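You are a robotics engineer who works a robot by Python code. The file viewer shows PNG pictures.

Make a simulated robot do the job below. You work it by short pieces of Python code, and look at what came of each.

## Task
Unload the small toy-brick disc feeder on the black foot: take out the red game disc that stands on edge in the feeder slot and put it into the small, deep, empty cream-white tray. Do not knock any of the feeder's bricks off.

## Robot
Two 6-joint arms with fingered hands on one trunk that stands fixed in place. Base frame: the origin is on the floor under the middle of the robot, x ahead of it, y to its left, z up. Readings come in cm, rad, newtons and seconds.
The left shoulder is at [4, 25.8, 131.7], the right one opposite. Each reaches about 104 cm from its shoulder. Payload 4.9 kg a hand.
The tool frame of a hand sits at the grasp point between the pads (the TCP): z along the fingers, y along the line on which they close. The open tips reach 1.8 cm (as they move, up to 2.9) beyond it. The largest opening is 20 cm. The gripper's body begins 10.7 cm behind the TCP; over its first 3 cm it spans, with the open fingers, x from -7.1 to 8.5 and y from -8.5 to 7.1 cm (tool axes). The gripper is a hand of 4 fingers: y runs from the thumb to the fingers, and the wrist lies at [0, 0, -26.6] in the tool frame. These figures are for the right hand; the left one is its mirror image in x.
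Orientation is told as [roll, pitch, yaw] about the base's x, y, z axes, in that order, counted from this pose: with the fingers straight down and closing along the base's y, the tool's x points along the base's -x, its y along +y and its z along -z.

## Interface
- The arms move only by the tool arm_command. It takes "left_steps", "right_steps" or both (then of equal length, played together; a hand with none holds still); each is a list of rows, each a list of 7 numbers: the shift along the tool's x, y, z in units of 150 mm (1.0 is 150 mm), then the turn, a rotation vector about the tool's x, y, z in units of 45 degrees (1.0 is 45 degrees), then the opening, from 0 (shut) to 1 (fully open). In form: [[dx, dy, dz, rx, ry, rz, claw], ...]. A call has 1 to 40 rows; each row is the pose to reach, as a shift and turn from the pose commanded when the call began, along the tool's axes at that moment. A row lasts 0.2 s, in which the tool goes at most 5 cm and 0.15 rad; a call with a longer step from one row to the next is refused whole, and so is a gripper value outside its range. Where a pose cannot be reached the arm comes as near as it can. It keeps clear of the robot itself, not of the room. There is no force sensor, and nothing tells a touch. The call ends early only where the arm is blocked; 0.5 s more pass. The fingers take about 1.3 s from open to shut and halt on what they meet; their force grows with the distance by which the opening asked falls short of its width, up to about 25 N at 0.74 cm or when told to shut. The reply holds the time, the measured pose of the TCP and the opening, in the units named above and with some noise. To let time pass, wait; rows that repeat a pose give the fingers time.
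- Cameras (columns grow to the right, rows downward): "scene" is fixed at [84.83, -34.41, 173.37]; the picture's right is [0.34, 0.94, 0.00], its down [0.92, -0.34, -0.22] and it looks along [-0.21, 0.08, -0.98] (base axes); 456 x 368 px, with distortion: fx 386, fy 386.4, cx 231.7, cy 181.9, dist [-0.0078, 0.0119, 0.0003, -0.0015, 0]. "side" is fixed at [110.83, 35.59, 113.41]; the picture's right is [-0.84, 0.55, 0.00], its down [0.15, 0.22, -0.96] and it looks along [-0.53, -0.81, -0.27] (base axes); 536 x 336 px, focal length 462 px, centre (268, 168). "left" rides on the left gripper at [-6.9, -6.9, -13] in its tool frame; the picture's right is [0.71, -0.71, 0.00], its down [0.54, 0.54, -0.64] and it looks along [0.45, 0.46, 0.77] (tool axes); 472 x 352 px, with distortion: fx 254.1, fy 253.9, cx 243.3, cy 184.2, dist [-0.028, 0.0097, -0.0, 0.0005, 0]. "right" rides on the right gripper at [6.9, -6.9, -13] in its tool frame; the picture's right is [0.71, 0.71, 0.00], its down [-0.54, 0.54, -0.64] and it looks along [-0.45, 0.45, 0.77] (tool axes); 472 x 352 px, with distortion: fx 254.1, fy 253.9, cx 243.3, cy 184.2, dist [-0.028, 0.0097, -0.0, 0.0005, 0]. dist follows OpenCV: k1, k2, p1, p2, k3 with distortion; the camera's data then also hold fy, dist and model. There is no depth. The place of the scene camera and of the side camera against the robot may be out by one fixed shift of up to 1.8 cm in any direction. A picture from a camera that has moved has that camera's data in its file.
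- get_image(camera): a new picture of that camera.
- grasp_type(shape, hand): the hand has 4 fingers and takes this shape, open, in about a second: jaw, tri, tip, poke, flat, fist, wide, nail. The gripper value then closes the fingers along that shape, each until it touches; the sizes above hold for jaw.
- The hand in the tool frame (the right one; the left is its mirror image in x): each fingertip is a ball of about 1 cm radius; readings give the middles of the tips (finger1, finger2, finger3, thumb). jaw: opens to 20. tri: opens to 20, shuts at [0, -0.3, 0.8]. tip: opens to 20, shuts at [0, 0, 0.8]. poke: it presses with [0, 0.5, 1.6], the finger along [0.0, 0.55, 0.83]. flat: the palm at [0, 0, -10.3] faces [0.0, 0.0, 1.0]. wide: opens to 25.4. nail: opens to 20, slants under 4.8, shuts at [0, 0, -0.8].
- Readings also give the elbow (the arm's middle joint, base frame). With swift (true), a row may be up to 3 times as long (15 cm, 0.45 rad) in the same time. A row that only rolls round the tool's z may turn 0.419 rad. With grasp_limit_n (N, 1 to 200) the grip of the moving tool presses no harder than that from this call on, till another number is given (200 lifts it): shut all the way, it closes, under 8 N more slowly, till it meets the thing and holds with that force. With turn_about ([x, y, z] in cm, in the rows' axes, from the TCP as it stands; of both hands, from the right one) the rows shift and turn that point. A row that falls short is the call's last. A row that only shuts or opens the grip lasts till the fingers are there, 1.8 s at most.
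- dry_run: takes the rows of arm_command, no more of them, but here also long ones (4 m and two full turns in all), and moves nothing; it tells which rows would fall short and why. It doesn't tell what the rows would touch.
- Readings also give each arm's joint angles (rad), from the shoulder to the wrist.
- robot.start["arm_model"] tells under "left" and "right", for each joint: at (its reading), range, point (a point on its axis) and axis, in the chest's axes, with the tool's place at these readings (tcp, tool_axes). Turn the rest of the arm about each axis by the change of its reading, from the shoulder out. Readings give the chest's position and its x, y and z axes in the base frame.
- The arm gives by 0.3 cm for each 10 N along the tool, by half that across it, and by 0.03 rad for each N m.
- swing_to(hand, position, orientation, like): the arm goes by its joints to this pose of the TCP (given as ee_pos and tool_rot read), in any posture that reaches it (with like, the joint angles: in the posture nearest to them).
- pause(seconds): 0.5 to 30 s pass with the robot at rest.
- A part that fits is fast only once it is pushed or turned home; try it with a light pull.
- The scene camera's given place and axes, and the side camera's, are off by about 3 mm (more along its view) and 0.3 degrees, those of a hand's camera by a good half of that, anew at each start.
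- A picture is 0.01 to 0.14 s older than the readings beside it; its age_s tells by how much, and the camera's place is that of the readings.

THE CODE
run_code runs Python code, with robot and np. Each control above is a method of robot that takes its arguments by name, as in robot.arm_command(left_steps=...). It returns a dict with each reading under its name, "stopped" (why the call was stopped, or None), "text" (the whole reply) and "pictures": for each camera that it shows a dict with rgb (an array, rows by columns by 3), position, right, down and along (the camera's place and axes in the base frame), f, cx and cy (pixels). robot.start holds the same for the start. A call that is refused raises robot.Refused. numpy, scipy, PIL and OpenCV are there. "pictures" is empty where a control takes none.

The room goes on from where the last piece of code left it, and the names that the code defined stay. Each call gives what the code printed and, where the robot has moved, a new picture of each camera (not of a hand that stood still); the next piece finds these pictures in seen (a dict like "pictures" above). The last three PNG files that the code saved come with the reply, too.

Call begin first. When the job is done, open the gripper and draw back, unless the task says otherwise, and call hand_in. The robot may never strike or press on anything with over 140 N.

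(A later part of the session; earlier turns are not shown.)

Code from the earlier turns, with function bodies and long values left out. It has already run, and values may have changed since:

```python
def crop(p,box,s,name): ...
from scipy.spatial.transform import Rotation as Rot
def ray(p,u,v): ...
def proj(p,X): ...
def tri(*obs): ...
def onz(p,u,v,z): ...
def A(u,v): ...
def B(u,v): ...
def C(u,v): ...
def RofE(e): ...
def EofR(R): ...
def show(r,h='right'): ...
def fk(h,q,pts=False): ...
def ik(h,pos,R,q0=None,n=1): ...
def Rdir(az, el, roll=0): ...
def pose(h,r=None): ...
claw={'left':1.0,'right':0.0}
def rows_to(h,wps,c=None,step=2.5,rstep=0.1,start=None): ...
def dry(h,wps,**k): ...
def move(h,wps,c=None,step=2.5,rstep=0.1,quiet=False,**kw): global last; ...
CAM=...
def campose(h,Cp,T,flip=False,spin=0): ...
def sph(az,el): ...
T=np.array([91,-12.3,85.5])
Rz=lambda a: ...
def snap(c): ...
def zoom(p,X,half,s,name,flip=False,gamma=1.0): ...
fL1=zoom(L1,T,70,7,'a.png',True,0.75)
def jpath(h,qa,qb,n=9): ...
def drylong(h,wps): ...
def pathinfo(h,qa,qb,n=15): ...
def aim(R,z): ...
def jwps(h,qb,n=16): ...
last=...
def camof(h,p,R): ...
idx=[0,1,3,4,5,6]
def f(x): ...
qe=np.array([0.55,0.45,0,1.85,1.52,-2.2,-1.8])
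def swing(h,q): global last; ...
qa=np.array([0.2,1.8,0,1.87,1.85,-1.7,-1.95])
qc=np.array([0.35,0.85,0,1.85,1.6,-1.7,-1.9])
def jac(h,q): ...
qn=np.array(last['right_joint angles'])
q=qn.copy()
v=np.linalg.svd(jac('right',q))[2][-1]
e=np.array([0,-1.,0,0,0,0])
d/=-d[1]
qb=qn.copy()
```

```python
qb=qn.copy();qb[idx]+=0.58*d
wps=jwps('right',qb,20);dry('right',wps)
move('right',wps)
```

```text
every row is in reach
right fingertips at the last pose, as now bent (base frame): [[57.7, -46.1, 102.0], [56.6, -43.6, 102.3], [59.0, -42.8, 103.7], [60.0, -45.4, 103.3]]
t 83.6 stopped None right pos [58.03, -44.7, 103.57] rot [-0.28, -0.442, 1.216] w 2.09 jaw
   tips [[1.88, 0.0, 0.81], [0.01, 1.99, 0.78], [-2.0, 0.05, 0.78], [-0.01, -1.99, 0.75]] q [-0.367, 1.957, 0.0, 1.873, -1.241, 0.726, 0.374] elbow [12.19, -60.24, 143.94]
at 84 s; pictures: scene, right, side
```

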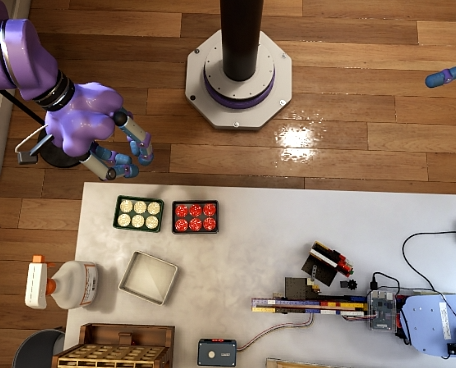

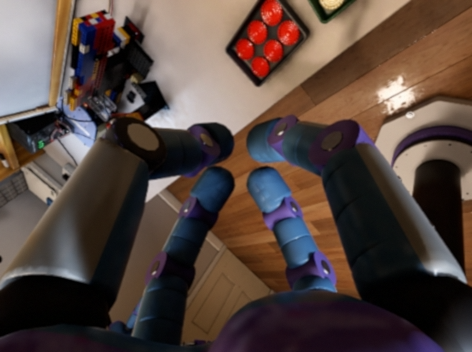

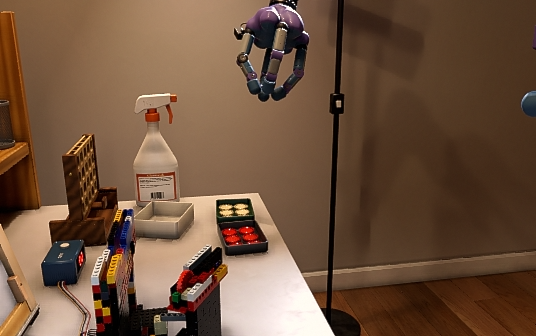

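```python
qx=qn.copy();qx[idx]+=0.05*d
px,Rx=fk('right',qx)
move('right',[(px,Rx)])
qx=qn.copy();qx[idx]+=0.2*d
px,Rx=fk('right',qx)
move('right',[(px,Rx)],step=1.5)
for k in range(4):
    last=robot.arm_command(right_steps=[list(Rx.T@np.array([0,-0.3,0])/15)+[0,0,0,claw['right']]]*2)
    p_,R_=pose('right');print(last['stopped'],'wrist',p_-26.6*R_[:,2],last['right_joint angles'])
    if last['right_joint angles'][1]<1.6 or last['stopped']:break
```

```text
t 86.2 stopped None right pos [54.99, -62.94, 122.04] rot [-0.52, 0.16, 1.156] w 2.09 jaw
   tips [[1.88, 0.0, 0.81], [0.01, 1.99, 0.78], [-2.0, 0.05, 0.78], [-0.01, -1.99, 0.75]] q [0.237, 1.684, 0.0, 1.873, -2.382, 1.754, 0.12] elbow [6.24, -62.76, 136.74]
t 87.8 stopped None right pos [56.28, -58.67, 115.54] rot [-0.457, 0.001, 1.195] w 2.09 jaw
   tips [[1.88, 0.0, 0.81], [0.01, 1.99, 0.78], [-2.0, 0.05, 0.78], [-0.01, -1.99, 0.75]] q [0.188, 1.567, 0.0, 1.876, -2.313, 1.676, 0.176] elbow [7.39, -62.88, 132.13]
None wrist [ 45.45 -54.73 139.54] [0.188, 1.571, 0.0, 1.866, -2.306, 1.676, 0.169]
at 88 s; pictures: scene, right, side
```

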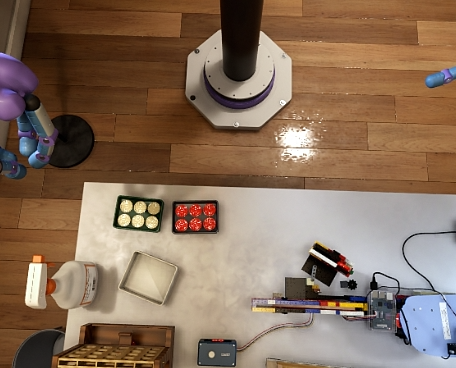

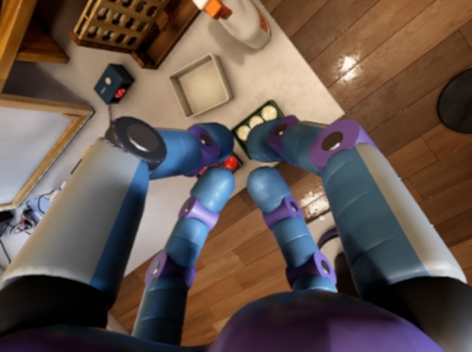

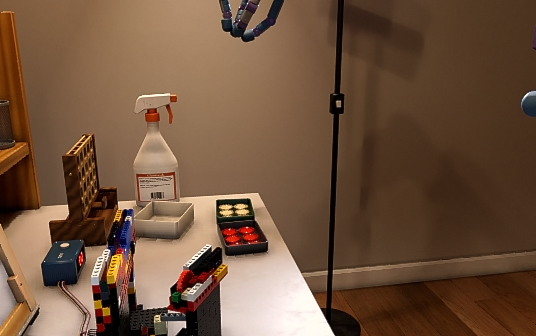

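```python
qn=np.array(last['right_joint angles']);q=qn.copy();q[idx]+=0.08*d
p_,R_=fk('right',q);p0_,_=fk('right',qn);pr,Rr=pose('right')
move('right',[(pr+(p_-p0_)+[0,1.3,0],R_)],step=4.9,rstep=0.149)
```

```text
t 89.3 stopped None right pos [56.86, -54.92, 112.59] rot [-0.416, -0.094, 1.21] w 2.09 jaw
   tips [[1.88, 0.0, 0.81], [0.01, 1.99, 0.78], [-2.0, 0.05, 0.78], [-0.01, -1.99, 0.75]] q [0.222, 1.415, 0.0, 1.892, -2.379, 1.745, 0.159] elbow [8.37, -62.6, 126.99]
at 89 s; pictures: scene, right, side
```

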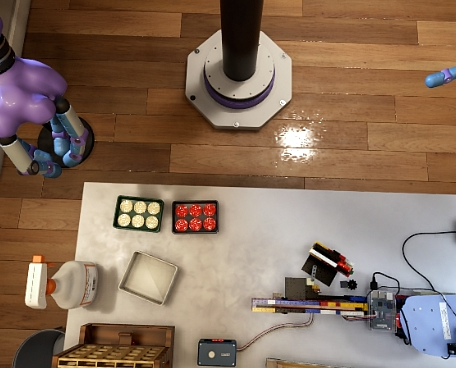

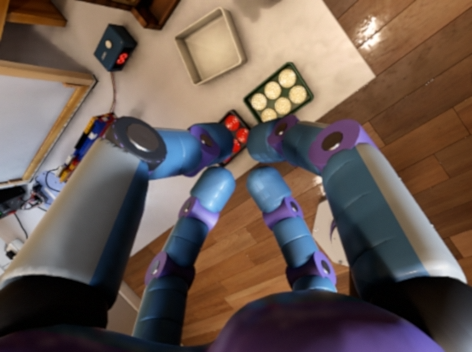

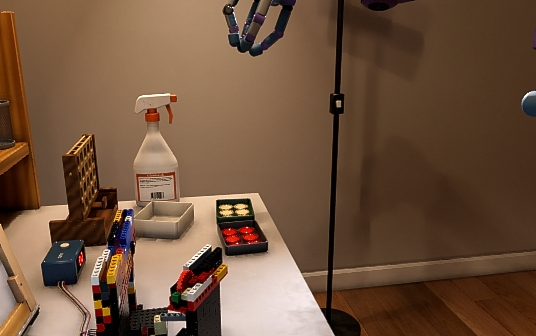

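```python
qn=np.array(last['right_joint angles'])
qa=np.array([0.3,0.9,0,1.85,-2.2,1.3,0.2]);qb=np.array([0.35,0.45,0,1.75,-1.6,0.5,0.2])
jpath('right',qn,qa,4);jpath('right',qa,qb,4)
move('right',jwps('right',qa,12),step=4,rstep=.14)
if last['right_joint angles'][1]<1.1: move('right',jwps('right',qb,14),step=4,rstep=.14)
```

```text
0.0 [ 56.84 -55.02 112.55] dev 0.0 z [ 0.41 -0.06 -0.91] wrist [ 45.98 -53.34 136.74] elbow [  8.47 -62.68 126.77]
0.33 [ 61.03 -49.28 110.81] dev 1.6 z [ 0.52  0.13 -0.84] wrist [ 47.15 -52.71 133.2 ] elbow [ 10.12 -61.15 120.87]
0.67 [ 64.93 -43.07 110.6 ] dev 1.6 z [ 0.62  0.31 -0.72] wrist [ 48.49 -51.24 129.81] elbow [ 11.99 -58.58 115.39]
1.0 [ 68.38 -36.81 111.9 ] dev 0.0 z [ 0.69  0.46 -0.56] wrist [ 49.95 -48.92 126.72] elbow [ 13.98 -55.05 110.51]
0.0 [ 68.38 -36.81 111.9 ] dev 0.0 z [ 0.69  0.46 -0.56] wrist [ 49.95 -48.92 126.72] elbow [ 13.98 -55.05 110.51]
0.33 [ 71.88 -31.23 116.47] dev 2.4 z [ 0.76  0.59 -0.27] wrist [ 51.57 -46.82 123.56] elbow [ 15.62 -51.25 106.77]
0.67 [ 74.61 -28.29 121.8 ] dev 2.1 z [0.81 0.59 0.04] wrist [ 53.18 -43.95 120.66] elbow [ 17.17 -46.89 103.66]
1.0 [ 76.85 -28.06 126.24] dev 0.0 z [0.83 0.46 0.3 ] wrist [ 54.73 -40.36 118.15] elbow [ 18.6  -42.05 101.25]
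t 92.2 stopped None right pos [68.29, -36.9, 111.81] rot [-0.743, -0.702, 1.535] w 2.09 jaw
   tips [[1.88, 0.0, 0.81], [0.01, 1.99, 0.78], [-2.0, 0.05, 0.78], [-0.01, -1.99, 0.75]] q [0.3, 0.899, 0.0, 1.852, -2.211, 1.306, 0.202] elbow [13.92, -54.93, 110.67]
t 95.4 stopped None right pos [76.91, -28.22, 126.13] rot [-2.528, -1.184, 2.998] w 2.09 jaw
   tips [[1.88, 0.0, 0.81], [0.01, 1.99, 0.78], [-2.0, 0.05, 0.78], [-0.01, -1.99, 0.75]] q [0.349, 0.452, 0.0, 1.747, -1.583, 0.497, 0.187] elbow [18.74, -42.42, 101.32]
at 95 s; pictures: scene, right, side
```

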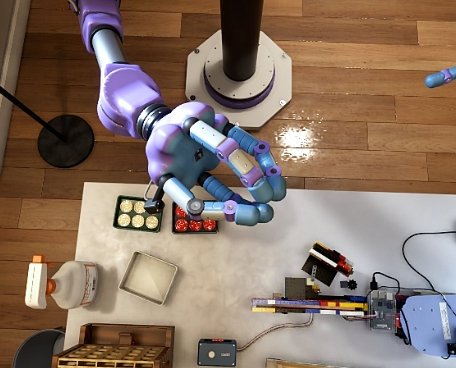

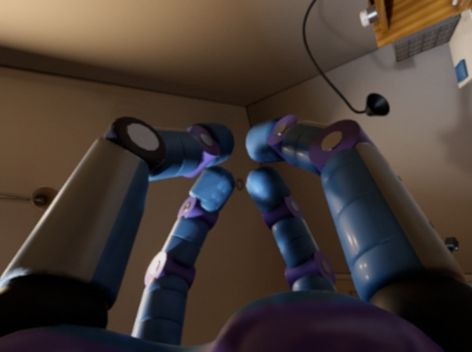

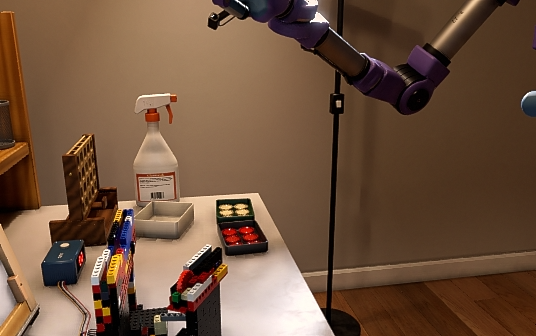

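```python
qn=np.array(last['right_joint angles'])
qa=np.array([0.35,0.45,0,1.75,0.4,0.5,0.2]);qb=np.array([0.35,0.45,0,1.75,0.4,-0.6,0.2])
jpath('right',qn,qa,4);jpath('right',qa,qb,4)
move('right',jwps('right',qa,18),step=4,rstep=.14)
move('right',jwps('right',qb,9),step=4,rstep=.14)
```

```text
0.0 [ 76.86 -28.2  126.2 ] dev 0.0 z [0.83 0.46 0.31] wrist [ 54.76 -40.47 118.03] elbow [ 18.56 -42.11 101.27]
0.33 [ 73.33 -28.13 132.54] dev 4.4 z [0.7  0.46 0.54] wrist [ 54.75 -40.43 118.07] elbow [ 18.57 -42.09 101.26]
0.67 [ 70.8  -32.48 137.74] dev 4.4 z [0.6  0.3  0.74] wrist [ 54.74 -40.39 118.11] elbow [ 18.59 -42.07 101.26]
1.0 [ 70.35 -39.4  139.62] dev 0.0 z [0.59 0.04 0.81] wrist [ 54.73 -40.36 118.15] elbow [ 18.6  -42.05 101.25]
0.0 [ 70.35 -39.4  139.62] dev 0.0 z [0.59 0.04 0.81] wrist [ 54.73 -40.36 118.15] elbow [ 18.6  -42.05 101.25]
0.33 [ 76.18 -38.28 133.7 ] dev 3.0 z [0.81 0.08 0.59] wrist [ 54.73 -40.36 118.15] elbow [ 18.6  -42.05 101.25]
0.67 [ 80.   -38.88 126.25] dev 3.0 z [0.95 0.06 0.3 ] wrist [ 54.73 -40.36 118.15] elbow [ 18.6  -42.05 101.25]
1.0 [ 81.29 -41.13 118.28] dev 0.0 z [ 1.   -0.03  0.  ] wrist [ 54.73 -40.36 118.15] elbow [ 18.6  -42.05 101.25]
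t 99.5 stopped None right pos [70.47, -39.32, 139.66] rot [2.546, 0.22, -1.189] w 2.09 jaw
   tips [[1.88, 0.0, 0.81], [0.01, 1.99, 0.78], [-2.0, 0.05, 0.78], [-0.01, -1.99, 0.75]] q [0.356, 0.447, 0.0, 1.747, 0.387, 0.494, 0.215] elbow [18.68, -41.97, 101.27]
t 101.5 stopped None right pos [77.56, -38.55, 131.19] rot [2.093, 0.1, -1.421] w 2.09 jaw
   tips [[1.88, 0.0, 0.81], [0.01, 1.99, 0.78], [-2.0, 0.05, 0.78], [-0.01, -1.99, 0.75]] q [0.346, 0.459, 0.0, 1.752, 0.665, 0.01, -0.056] elbow [18.4, -42.64, 101.1]
at 102 s; pictures: scene, right, side
```

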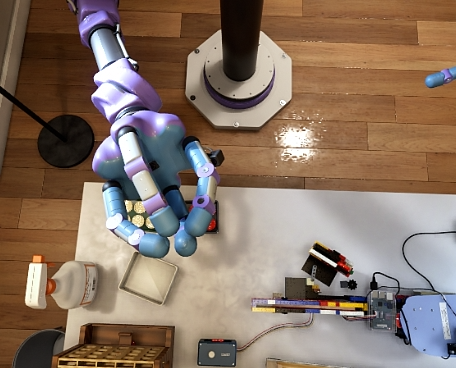

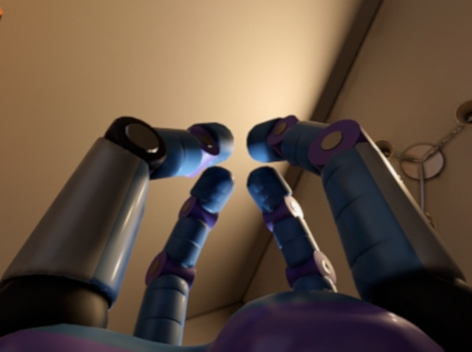

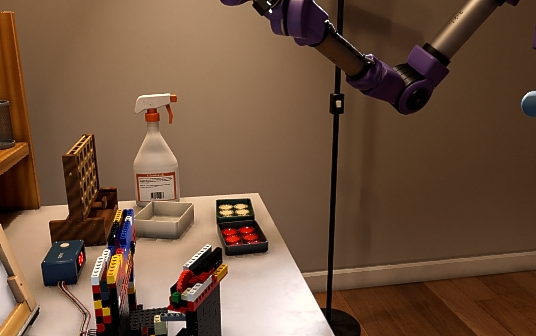

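```python
print(last['text'][:600])
qn=np.array(last['right_joint angles']);qb=qn.copy();qb[5]=-0.6
move('right',jwps('right',qb,4),step=4.9,rstep=.149)
```

```text
time: 101.5
left_ee_pos: [61.52, 13.06, 118.16]
left_tool_rot: [-1.313, 1.32, 0.093]
left_width: 19.98
left_shape: jaw
left_fingertips: [[-11.0, -0.06, 0.76], [0.02, 10.97, 0.74], [11.06, 0.04, 0.85], [0.04, -10.97, 0.76]]
left_joint angles: [0.663, 0.278, 0.0, 1.349, 2.67, -2.264, -2.121]
left_elbow: [28.57, 36.17, 105.51]
right_ee_pos: [77.56, -38.55, 131.19]
right_tool_rot: [2.093, 0.1, -1.421]
right_width: 2.09
right_shape: jaw
right_fingertips: [[1.88, 0.0, 0.81], [0.01, 1.99, 0.78], [-2.0, 0.05, 0.78], [-0.01, -1.99, 0.75]]
right_joint angles: [0.346, 0.459, 0.0, 1.752, 0.665, 0.01, -0.0
t 103.6 stopped None right pos [80.89, -37.95, 117.93] rot [1.559, -0.2, -1.472] w 2.09 jaw
   tips [[1.88, 0.0, 0.81], [0.01, 1.99, 0.78], [-2.0, 0.05, 0.78], [-0.01, -1.99, 0.75]] q [0.346, 0.459, 0.0, 1.754, 0.66, -0.602, -0.052] elbow [18.21, -42.57, 101.12]
at 104 s; pictures: scene, right, side
```

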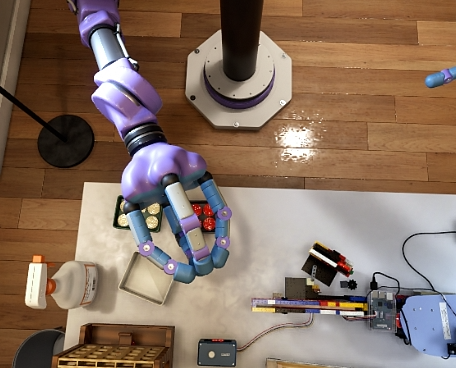

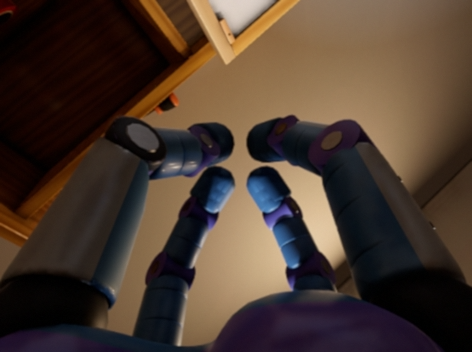

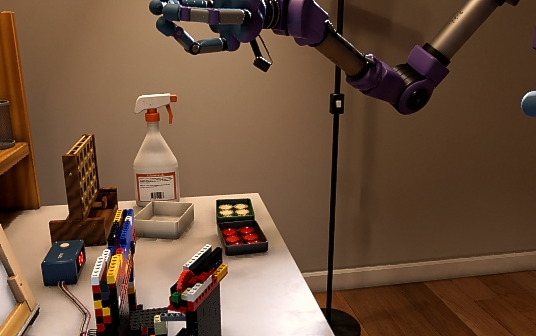

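```python
Rv=Rdir(38,45,180);pv=np.array([86,-17,102.])
qn=np.array(last['right_joint angles']);e,qv=ik('right',pv,Rv,q0=[0.7,0.1,0,1.3,1.05,-1.6,1.5])[0];print(e,qv)
jpath('right',qn,qv,5)
move('right',jwps('right',qv,20),step=4,rstep=.14)
last=robot.grasp_type(shape='tip',hand='right');claw['right']=1.0
last=robot.pause(seconds=1);show(last)
R1=snap('right');fR1=zoom(R1,T,60,8,'a.png',False,0.7)
```

```text
3.132370693012849e-14 [ 0.81  0.05  0.    1.16  0.99 -1.6   1.4 ]
0.0 [ 81.02 -37.99 117.92] dev 0.0 z [ 1.    0.1  -0.01] wrist [ 54.57 -40.56 118.2 ] elbow [ 18.43 -42.35 101.33]
0.25 [ 84.7  -36.38 111.99] dev 4.6 z [ 0.97  0.12 -0.23] wrist [ 59.02 -39.5  118.03] elbow [ 22.52 -38.84 101.85]
0.5 [ 86.85 -31.79 107.02] dev 6.1 z [ 0.88  0.2  -0.42] wrist [ 63.4  -37.15 118.31] elbow [ 26.48 -35.19 103.24]
0.75 [ 87.31 -24.97 103.61] dev 4.4 z [ 0.74  0.32 -0.59] wrist [ 67.54 -33.48 119.19] elbow [ 30.12 -31.45 105.44]
1.0 [ 86. -17. 102.] dev 0.0 z [ 0.56  0.44 -0.71] wrist [ 71.2  -28.57 120.79] elbow [ 33.26 -27.64 108.37]
t 108.1 stopped None right pos [86.13, -16.81, 102.05] rot [-0.011, 0.787, -2.484] w 2.09 jaw
   tips [[1.88, 0.0, 0.81], [0.01, 1.99, 0.78], [-2.0, 0.05, 0.78], [-0.01, -1.99, 0.75]] q [0.815, 0.047, 0.0, 1.15, 0.993, -1.597, 1.405] elbow [33.75, -27.74, 108.64]
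t 110.1 stopped None right pos [86.13, -16.84, 102.02] rot [-0.011, 0.783, -2.482] w 19.89 tip
   tips [[14.56, 0.03, -1.41], [0.04, 11.0, 0.85], [-14.53, 0.06, -1.29], [0.01, -10.99, 0.77]] q [0.815, 0.049, 0.0, 1.148, 0.993, -1.597, 1.403] elbow [33.75, -27.74, 108.64]
at 110 s; pictures: scene, right, side, a.png
```

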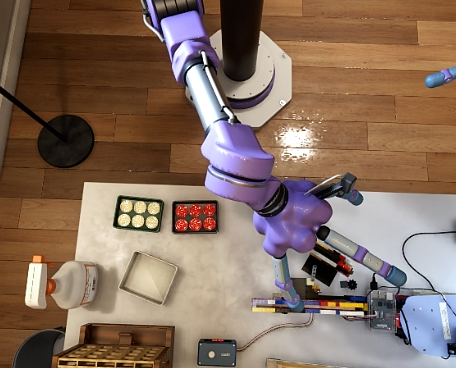

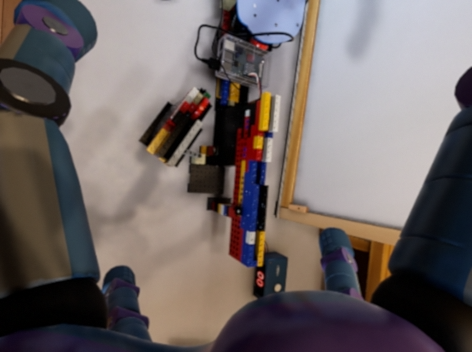

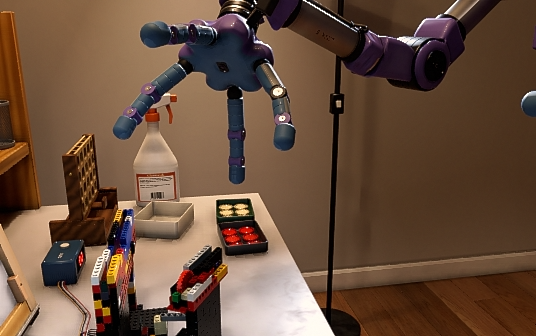

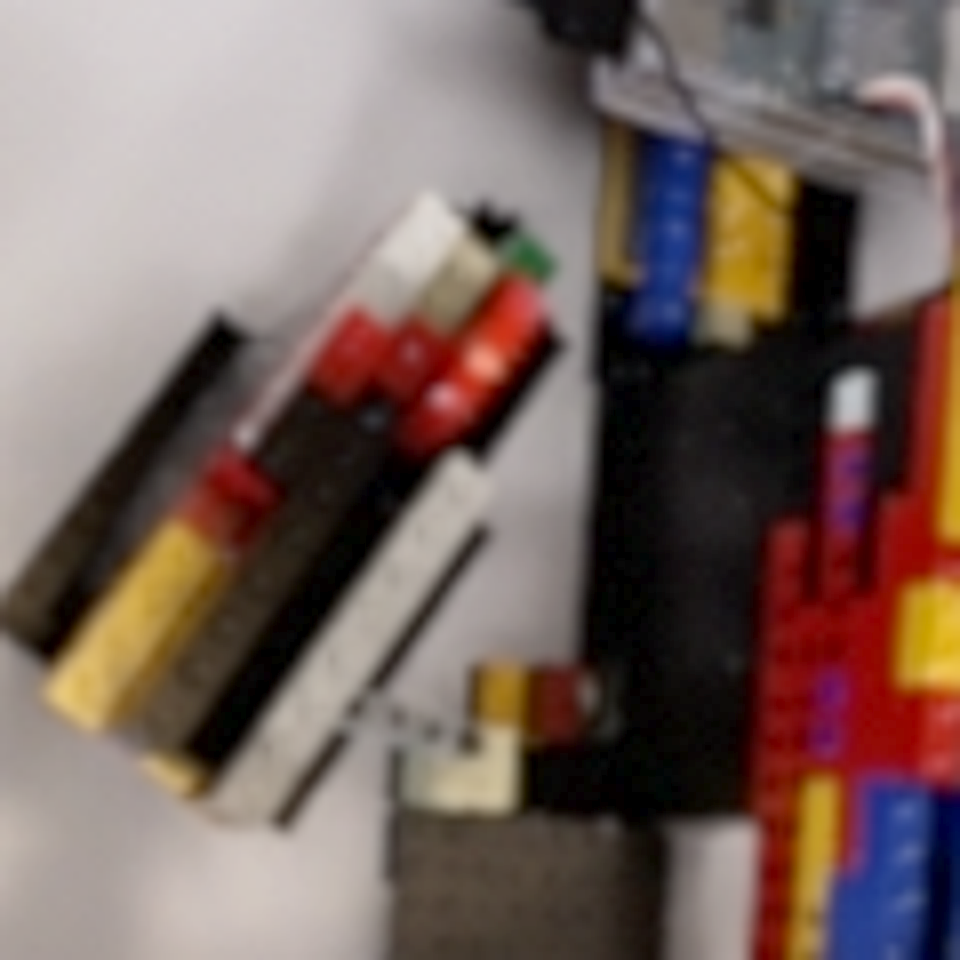

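```python
def frame(az):
    a=sph(az,0);n=sph(az+90,0);return np.stack([a,n,[0,0,1.]],1)
F=frame(38);O=np.array([92.4,-11.1,86.5])
views=[]
for off,az,el,roll in [([-3,0,7.5],36,42,180),([-3,3,8],34,42,165),([-3.5,-2,8],36,42,140)]:
    R=Rdir(az,el,roll);p=O+F@off
    tips=p+np.array(last['right_fingertips'])@R.T
    print(ik('right',p,R,q0=last['right_joint angles'])[0],((tips-O)@F).round(1).tolist())
```

```text
(np.float64(2.3487919096194016e-14), array([ 0.85, -0.02,  0.  ,  0.86,  0.85, -1.22,  1.18])) [[5.7, -0.3, 19.3], [-2.7, -11.0, 7.0], [-13.7, 0.3, -2.4], [-2.0, 11.0, 7.0]]
(np.float64(9.607940679197552e-14), array([ 0.77, -0.07,  0.  ,  1.01,  0.76, -1.26,  1.03])) [[5.6, 6.1, 19.4], [-1.2, -7.8, 9.6], [-13.6, -0.1, -1.6], [-3.6, 13.7, 5.4]]
(np.float64(2.3602675614916247e-13), array([ 0.89,  0.01,  0.  ,  0.81,  0.88, -1.21,  0.45])) [[3.3, 7.1, 17.2], [1.6, -10.6, 12.7], [-12.2, -11.1, 0.6], [-7.4, 6.6, 2.2]]
at 110 s; pictures: none, as the robot has not moved
```

```python
views=[];fs=[]
def avg(c,n=3):
    ps=[snap(c) for _ in range(n)];p=dict(ps[-1]);p['rgb']=np.mean([x['rgb'] for x in ps],0).round().astype(np.uint8)
    for k in ['position','right','down','along']:p[k]=np.mean([x[k] for x in ps],0)
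    return p
for i,(off,az,el,roll) in enumerate([([-3.5,-1,10],36,42,135),([-3,4,8],34,42,175),([-3,0,7.5],36,42,180)]):
    move('right',[(O+F@off,Rdir(az,el,roll))],step=2,rstep=.08)
    last=robot.pause(seconds=0.5)
    v=avg('right');views.append(v);fs.append(zoom(v,O+F@[-2,0,-1],62,8,'abc'[i]+'.png',False,0.7))
```

```text
t 112.5 stopped None right pos [90.36, -14.18, 96.59] rot [0.674, 0.554, -1.533] w 19.89 tip
   tips [[14.56, 0.03, -1.41], [0.04, 11.0, 0.85], [-14.53, 0.06, -1.29], [0.01, -10.99, 0.77]] q [0.864, -0.002, 0.0, 0.897, 0.867, -1.272, 0.431] elbow [34.85, -25.91, 109.77]
t 115.2 stopped None right pos [87.46, -9.69, 94.33] rot [0.099, 0.831, -2.414] w 19.89 tip
   tips [[14.56, 0.03, -1.41], [0.04, 11.0, 0.85], [-14.53, 0.06, -1.29], [0.01, -10.99, 0.77]] q [0.745, -0.086, 0.0, 1.047, 0.745, -1.278, 1.222] elbow [31.32, -22.61, 106.37]
t 116.8 stopped None right pos [90.15, -13.01, 94.08] rot [0.005, 0.839, -2.516] w 19.89 tip
   tips [[14.56, 0.03, -1.41], [0.04, 11.0, 0.85], [-14.53, 0.06, -1.29], [0.01, -10.99, 0.77]] q [0.852, -0.017, 0.0, 0.859, 0.843, -1.216, 1.182] elbow [34.13, -25.08, 109.7]
at 117 s; pictures: scene, right, side, a.png, b.png, c.png
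```

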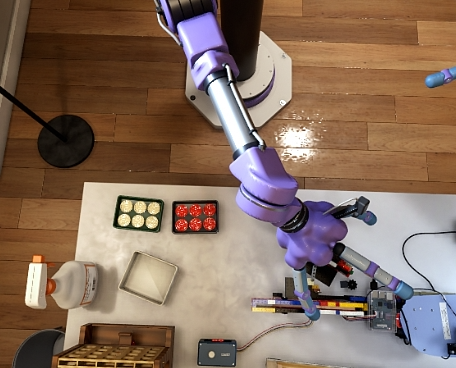

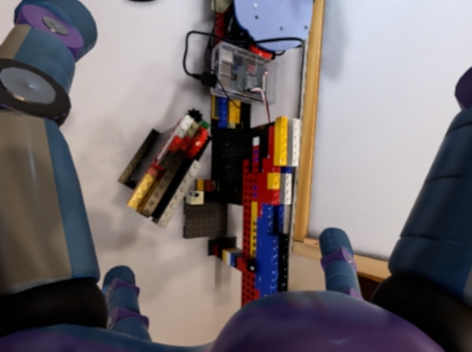

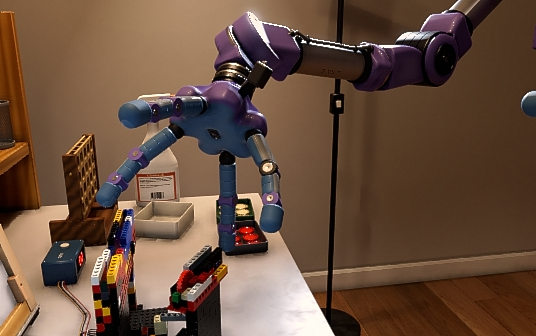

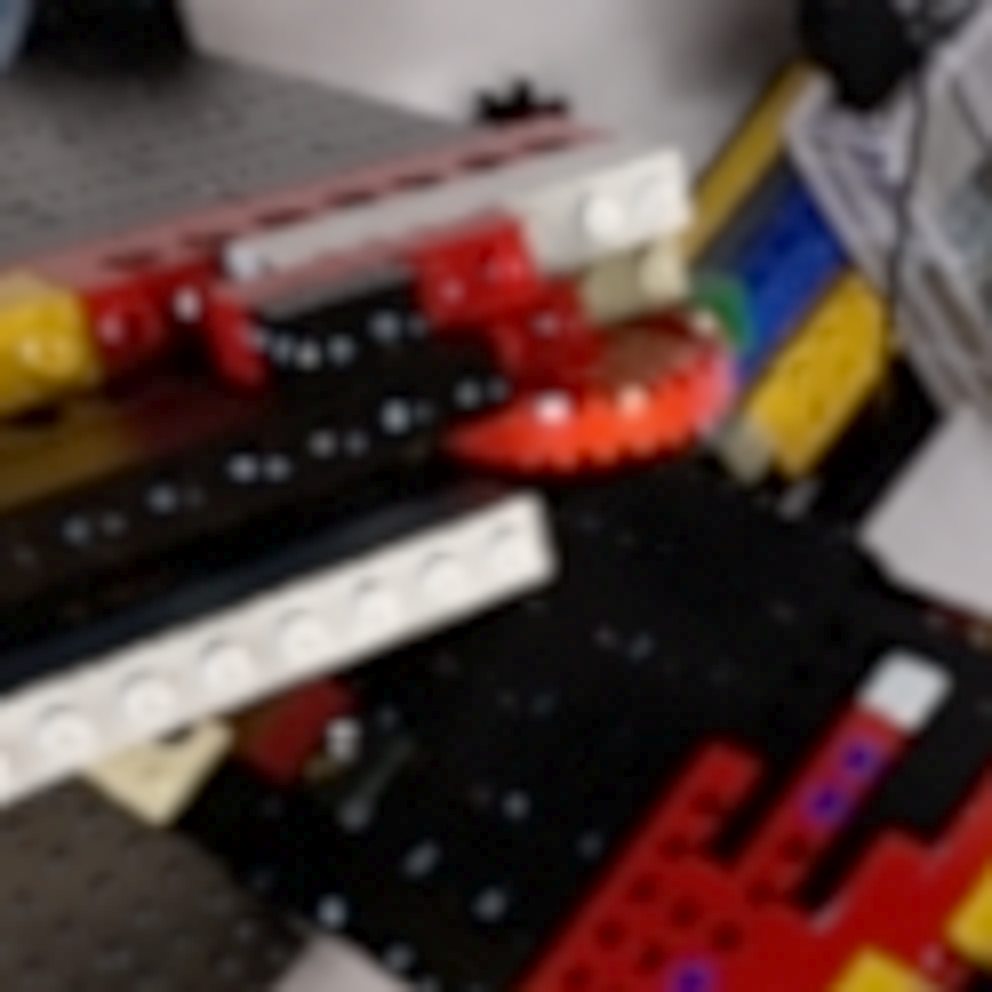

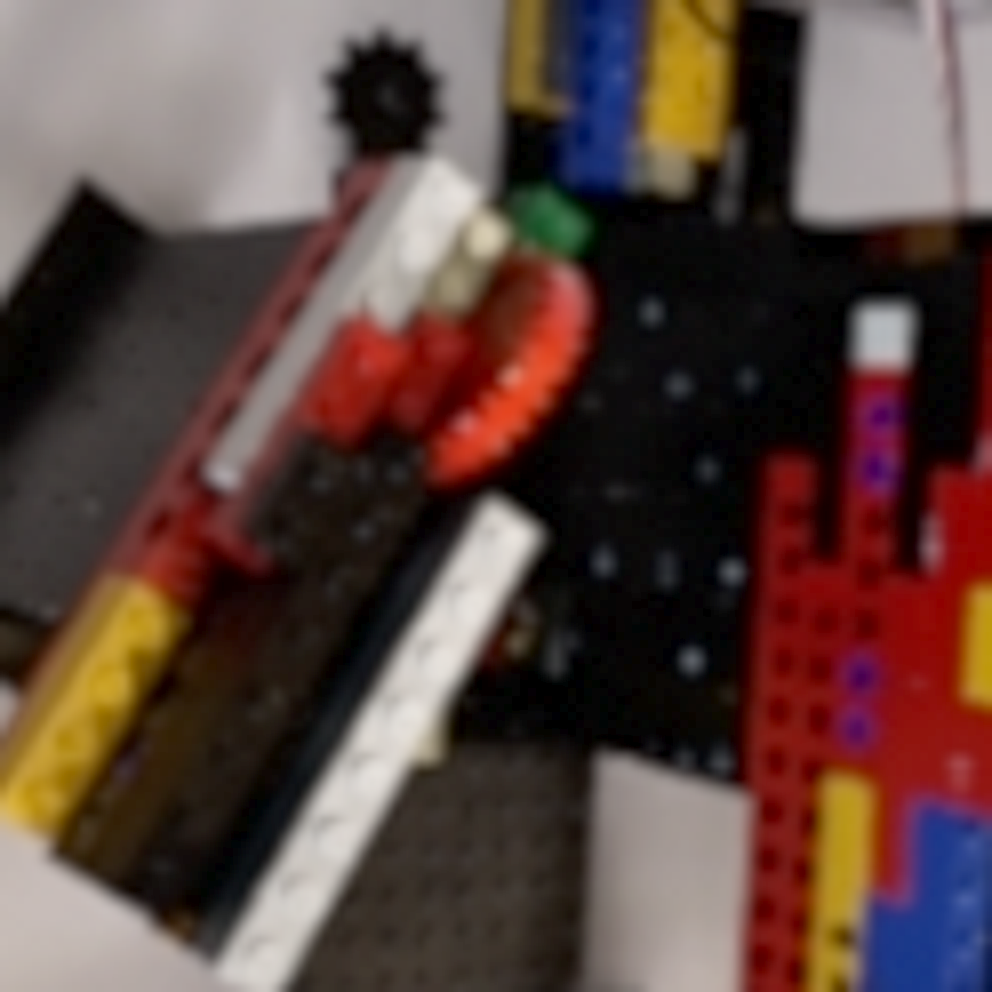

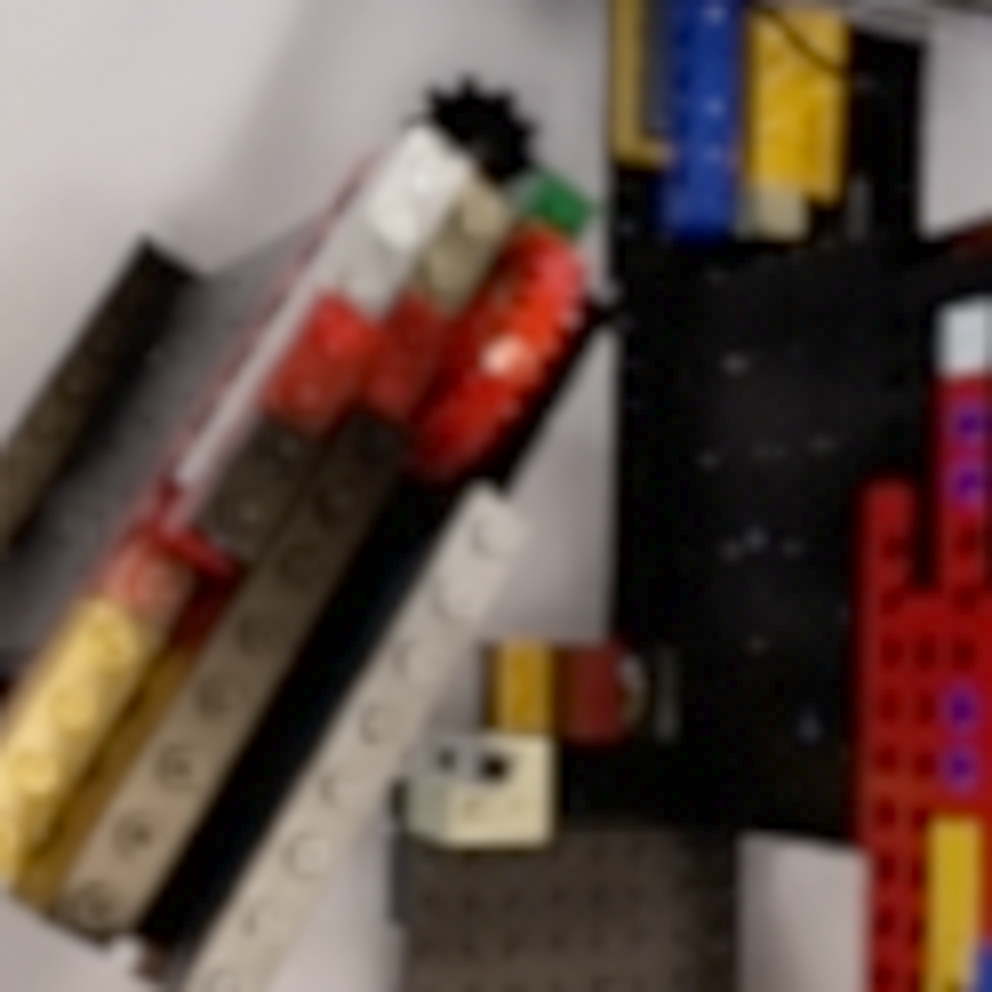

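```python
fa,fb,fc=fs
pts={'tallW near':[fa(535,492),fb(492,492),fc(480,478),fR1(457,448)],
'tallW far':[fa(556,572),fb(548,535),fc(532,520),fR1(495,483)],
'tallW stud1':[fa(510,548),fb(497,535),fc(487,530)],
'tallW stud2':[fa(445,578),fb(465,590),fc(452,595)],
'tallW stud7':[fa(66,738),fb(300,882),fc(265,922)],
'green':[fb(555,215),fc(555,203),fR1(530,255),fL1(288,517)],
'lowW corner':[fa(680,152),fb(437,157),fc(422,127),fR1(428,192)],
'lowW stud2':[fa(605,215),fb(418,250),fc(392,222)],
'red corner':[fa(520,222),fb(362,325),fc(330,297)],
'tan stud':[fa(660,268),fb(485,238),fc(478,210)],
'gear':[fb(385,97),fc(480,130)],
'disc top':[fa(600,440),fb(535,385),fc(508,360),fL1(395,450)]}
X={}
for k,o in pts.items():
    X[k],e=tri(*o);print(k,X[k],'F:',(X[k]-O)@F,e)
d=X['tallW stud1']-X['tallW stud7'];print(np.degrees(np.arctan2(d[1],d[0])),np.linalg.norm(d))
```

```text
tallW near [ 90.11 -11.94  86.88] F: [-2.32  0.75  0.38] [0.19, 0.13, 0.03, 0.14]
tallW far [ 90.38 -12.57  87.3 ] F: [-2.5   0.08  0.8 ] [0.2, 0.07, 0.02, 0.13]
tallW stud1 [ 90.18 -12.59  86.56] F: [-2.67  0.19  0.06] [0.21, 0.15, 0.06]
tallW stud2 [ 89.55 -13.11  86.57] F: [-3.48  0.18  0.07] [0.22, 0.17, 0.06]
tallW stud7 [ 86.4  -15.6   86.58] F: [-7.5   0.15  0.08] [0.23, 0.19, 0.1]
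green [92.91 -9.1  85.35] F: [ 1.63  1.26 -1.15] [0.11, 0.22, 0.08, 0.33]
lowW corner [91.4  -8.04 85.49] F: [ 1.09  3.03 -1.01] [0.2, 0.14, 0.04, 0.15]
lowW stud2 [90.7  -9.07 85.56] F: [-0.09  2.65 -0.94] [0.18, 0.11, 0.07]
red corner [89.52 -9.65 85.97] F: [-1.37  2.91 -0.53] [0.14, 0.13, 0.03]
tan stud [91.92 -9.2  85.11] F: [ 0.79  1.79 -1.39] [0.16, 0.09, 0.1]
gear [96.69 -7.29 74.86] F: [  5.73   0.36 -11.64] [0.18, 0.18]
disc top [ 91.41 -10.96  86.35] F: [-0.69  0.72 -0.15] [0.46, 0.13, 0.29, 0.7]
38.53491397904997 4.828482593616168
at 117 s; pictures: none, as the robot has not moved
```

```python
S1=avg('side',4);fS1=zoom(S1,np.array([92.0,-11.5,86.2]),36,14,'a.png',False,0.6)
ql=np.array(last['left_joint angles'])
O=np.array([91.55,-10.55,86.5]);F=frame(38.5)
for dist,el,spin,up in [(26,8,0,20),(24,8,0,22),(26,8,90,20),(26,8,-90,20)]:
    Cp=O+dist*sph(128.5,el)
    p,R=campose('left',Cp,O,False,spin)
    # turn so that the target lies toward the picture's top, clear of the fist
    c=camof('left',p,R);Rn=Rot.from_rotvec(c['right']*np.radians(-up)).as_matrix()@R;pn=Cp-Rn@CAM['left'][0]
    print(dist,el,spin,'tcp F',(pn-O)@F,'z',Rn[:,2],'px',proj(camof('left',pn,Rn),O))
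    for e,q in ik('left',pn,Rn,q0=ql,n=4)[:4]:print('    ',round(e,2),q)
```

```text
26 8 0 tcp F [-0.   11.   -3.21] z [ 0.61 -0.77  0.21] px [[243.3   91.72]]
     8.22 [ 0.59 -0.11  0.    0.65 -1.56  0.95 -3.  ]
     8.22 [ 0.59 -0.11  0.    0.65 -1.56  0.95 -3.  ]
     8.22 [ 0.59 -0.11  0.    0.65 -1.56  0.95 -3.  ]
     47.39 [-0.53  1.13  0.    2.22 -2.86 -0.14 -0.08]
24 8 0 tcp F [ 0.    9.26 -4.  ] z [ 0.61 -0.77  0.17] px [[243.3   81.54]]
     6.23 [ 0.81 -0.12  0.    0.17  2.43 -1.09  0.23]
     8.43 [ 0.62 -0.12  0.    0.6  -1.58  0.92 -3.  ]
     8.43 [ 0.62 -0.12  0.    0.6  -1.58  0.92 -3.  ]
     21.1 [ 0.8  -0.35  0.    0.03 -2.86 -0.95 -0.69]
26 8 90 tcp F [ 4.71 10.34  1.45] z [ 0.31 -0.94 -0.13] px [[243.3   91.72]]
     7.1 [ 1.   -0.02  0.    0.17  1.9  -1.25 -0.77]
     26.07 [ 0.66 -0.26  0.    0.95 -2.86  0.76 -3.  ]
     36.82 [-1.11  2.57  0.    1.64  1.06  1.29  0.79]
     39.72 [ 0.87  0.13  0.    0.03 -2.86 -2.86 -0.02]
26 8 -90 tcp F [-4.71 10.34  1.45] z [ 0.85 -0.51 -0.13] px [[243.3   91.72]]
     0.0 [ 0.39 -0.29  0.    1.03 -1.98  0.45 -0.98]
     0.0 [ 0.39 -0.29  0.    1.03 -1.98  0.45 -0.98]
     0.0 [ 0.39 -0.29  0.    1.03 -1.98  0.45 -0.98]
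     6.83 [ 0.36 -0.38  0.    1.2   0.5  -0.51 -3.  ]
at 117 s; pictures: a.png
```

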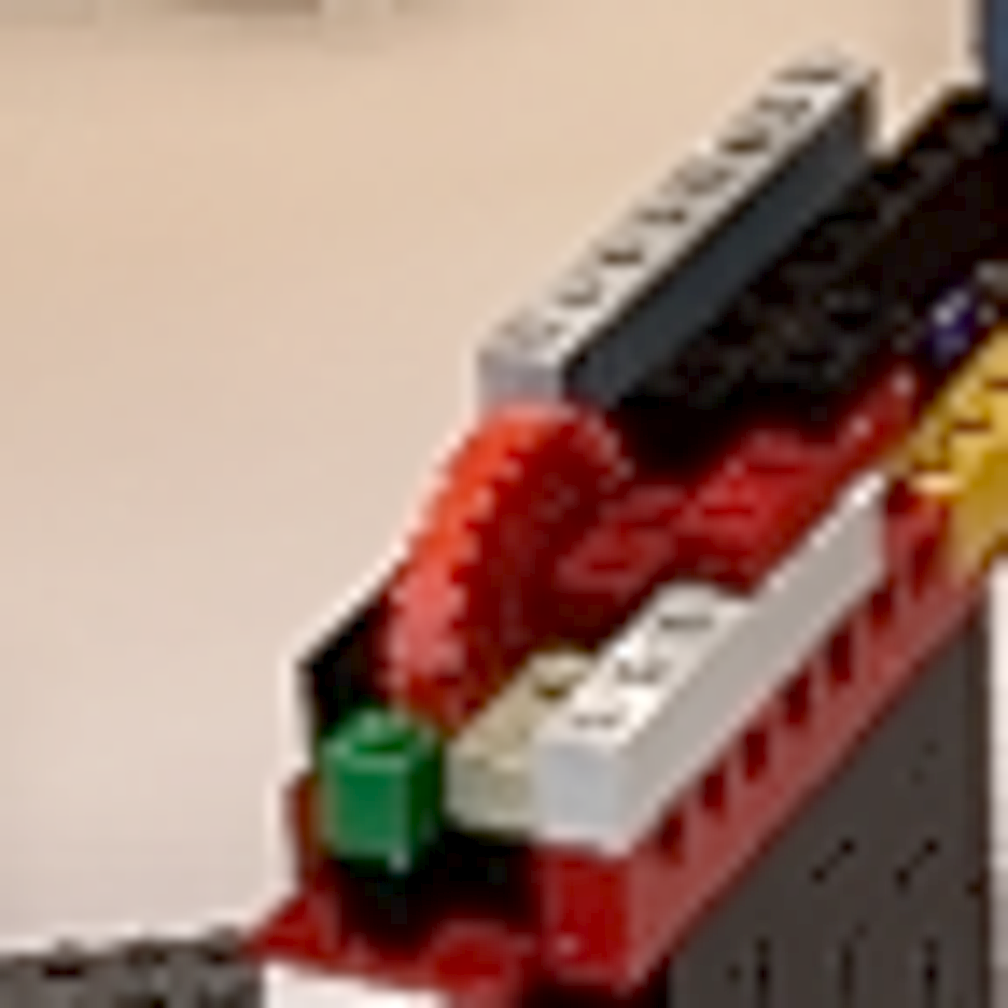

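```python
last=robot.arm_command(right_steps=[[0,0,0,0,0,0,0.13]]);claw['right']=0.13
last=robot.grasp_type(shape='fist',hand='left');show(last,'left');show(last)
for dist,el,spin,up in [(29,8,0,20),(29,8,30,20),(29,8,-30,20),(29,8,60,20),(29,8,-60,20)]:
    Cp=O+dist*sph(128.5,el)
    p,R=campose('left',Cp,O,True,spin)
    c=camof('left',p,R);Rn=Rot.from_rotvec(c['right']*np.radians(-up)).as_matrix()@R;pn=Cp-Rn@CAM['left'][0]
    print(dist,el,spin,'tcp F',(pn-O)@F,'z',Rn[:,2],'px',proj(camof('left',pn,Rn),O),ik('left',pn,Rn,q0=[0.7,-0.1,0,1,1.5,-1.3,-1])[0])
```

```text
t 122.7 stopped None left pos [61.54, 13.06, 118.17] rot [-1.313, 1.32, 0.093] w 0.01 fist
   tips [[0.12, -0.1, -1.11], [1.38, -0.36, -1.26], [-0.31, -1.53, -0.87], [-0.02, 0.61, -2.68]] q [0.663, 0.278, 0.0, 1.349, 2.67, -2.265, -2.121] elbow [28.57, 36.17, 105.51]
t 122.7 stopped None right pos [90.14, -12.98, 94.07] rot [0.007, 0.839, -2.516] w 2.58 tip
   tips [[14.61, -0.05, -1.36], [-0.05, 2.14, 0.88], [-14.57, 0.11, -1.34], [-0.03, -2.17, 0.82]] q [0.85, -0.017, 0.0, 0.86, 0.841, -1.216, 1.182] elbow [34.32, -25.16, 109.47]
29 8 0 tcp F [ 0.   12.66  6.54] z [ 0.55 -0.69 -0.47] px [[243.3   91.72]] (np.float64(5.384138227814029e-14), array([ 0.66, -0.13,  0.  ,  1.01,  1.1 , -1.17, -1.53]))
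29 8 30 tcp F [-2.36 12.74  5.91] z [ 0.69 -0.59 -0.42] px [[243.3   91.72]] (np.float64(2.090735671990132e-14), array([ 0.49, -0.23,  0.  ,  1.22,  0.85, -0.99, -1.99]))
29 8 -30 tcp F [ 2.36 12.74  5.91] z [ 0.42 -0.8  -0.42] px [[243.3   91.72]] (np.float64(6.498996087341767e-14), array([ 0.89, -0.05,  0.  ,  0.58,  1.43, -1.24, -1.29]))
29 8 60 tcp F [-4.08 12.98  4.2 ] z [ 0.8  -0.52 -0.3 ] px [[243.3   91.72]] (np.float64(4.6459755006120025e-14), array([ 0.35, -0.29,  0.  ,  1.27,  0.82, -0.72, -2.69]))
29 8 -60 tcp F [ 4.08 12.98  4.2 ] z [ 0.33 -0.89 -0.3 ] px [[243.3   91.72]] (np.float64(2.754244573407921), array([ 1.06, -0.01,  0.  ,  0.17,  1.73, -1.27, -1.12]))
at 123 s; pictures: scene, right, left, side
```

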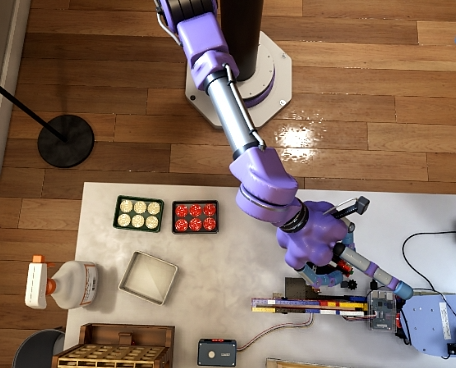

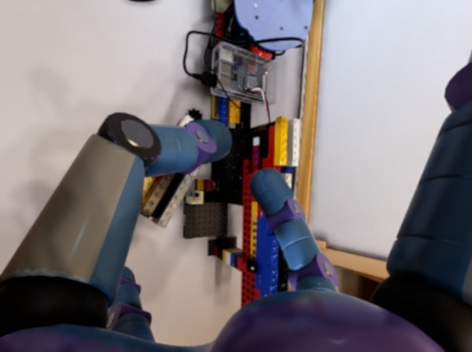

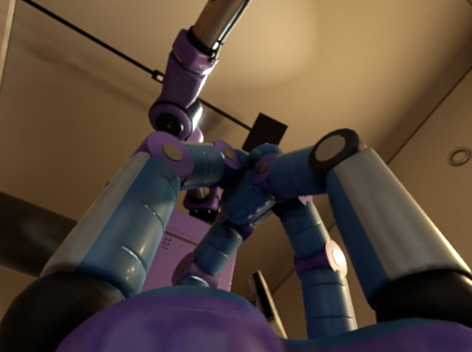

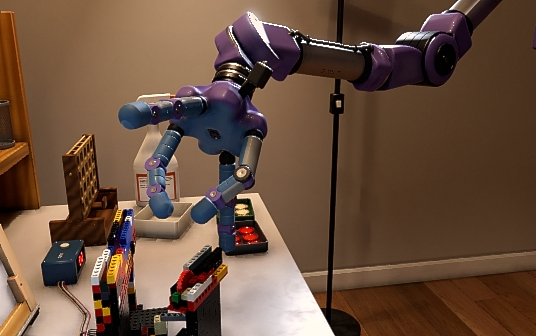

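```python
Cp=O+30*sph(128.5,8);p,R=campose('left',Cp,O,True,0)
c=camof('left',p,R);Rn=Rot.from_rotvec(c['right']*np.radians(-24)).as_matrix()@R;pn=Cp-Rn@CAM['left'][0]
pb=pn+F@[0,10,4]
e,qb=ik('left',pb,Rn,q0=[0.7,-0.1,0,1,1.5,-1.3,-1])[0];print(e,qb,(pn-O)@F)
ql=np.array(last['left_joint angles']);jpath('left',ql,qb,5)
claw['left']=0.0
move('left',jwps('left',qb,16),step=4,rstep=.14)
move('left',[(pn,Rn)],step=1.5)
last=robot.pause(seconds=0.5)
L3=avg('left',4);fL3=zoom(L3,O+F@[-1.5,0,0.5],55,9,'a.png',True,0.6)
```

```text
1.0844931812991614e-13 [ 0.44  0.03  0.    1.46  1.31 -1.36 -1.35] [ 0.   13.86  7.79]
0.0 [ 61.57  13.14 118.08] dev 0.0 z [-0.16 -0.99 -0.07] wrist [ 65.76  39.32 119.82] elbow [ 28.67  36.05 105.43]
0.25 [ 65.38   9.83 113.04] dev 2.0 z [ 0.01 -0.99 -0.14] wrist [ 65.11  36.12 116.82] elbow [ 27.5   33.8  103.64]
0.5 [ 69.42   7.74 107.71] dev 2.7 z [ 0.2  -0.95 -0.24] wrist [ 64.17  33.01 114.02] elbow [ 26.13  31.51 102.02]
0.75 [ 73.31   7.18 102.59] dev 2.0 z [ 0.39 -0.86 -0.33] wrist [ 62.99  30.01 111.45] elbow [ 24.58  29.21 100.59]
1.0 [76.7   8.12 98.29] dev 0.0 z [ 0.57 -0.71 -0.41] wrist [ 61.6   27.11 109.12] elbow [22.88 26.89 99.37]
t 126.4 stopped None left pos [76.57, 8.09, 98.45] rot [1.009, 0.703, -2.855] w 0.01 fist
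   tips [[0.19, -0.07, -1.49], [1.37, -0.14, -1.58], [-0.4, -1.42, -1.21], [-0.05, 0.6, -3.21]] q [0.44, 0.031, 0.0, 1.463, 1.316, -1.365, -1.346] elbow [22.76, 26.79, 99.38]
t 128.5 stopped None left pos [83.11, 0.33, 94.12] rot [1.008, 0.704, -2.856] w 0.01 fist
   tips [[0.21, 0.1, -1.65], [1.48, -0.12, -1.55], [-0.3, -1.36, -1.2], [0.01, 0.5, -3.25]] q [0.616, -0.11, 0.0, 1.072, 1.189, -1.155, -1.574] elbow [27.85, 21.83, 103.32]
at 129 s; pictures: scene, left, side, a.png
```

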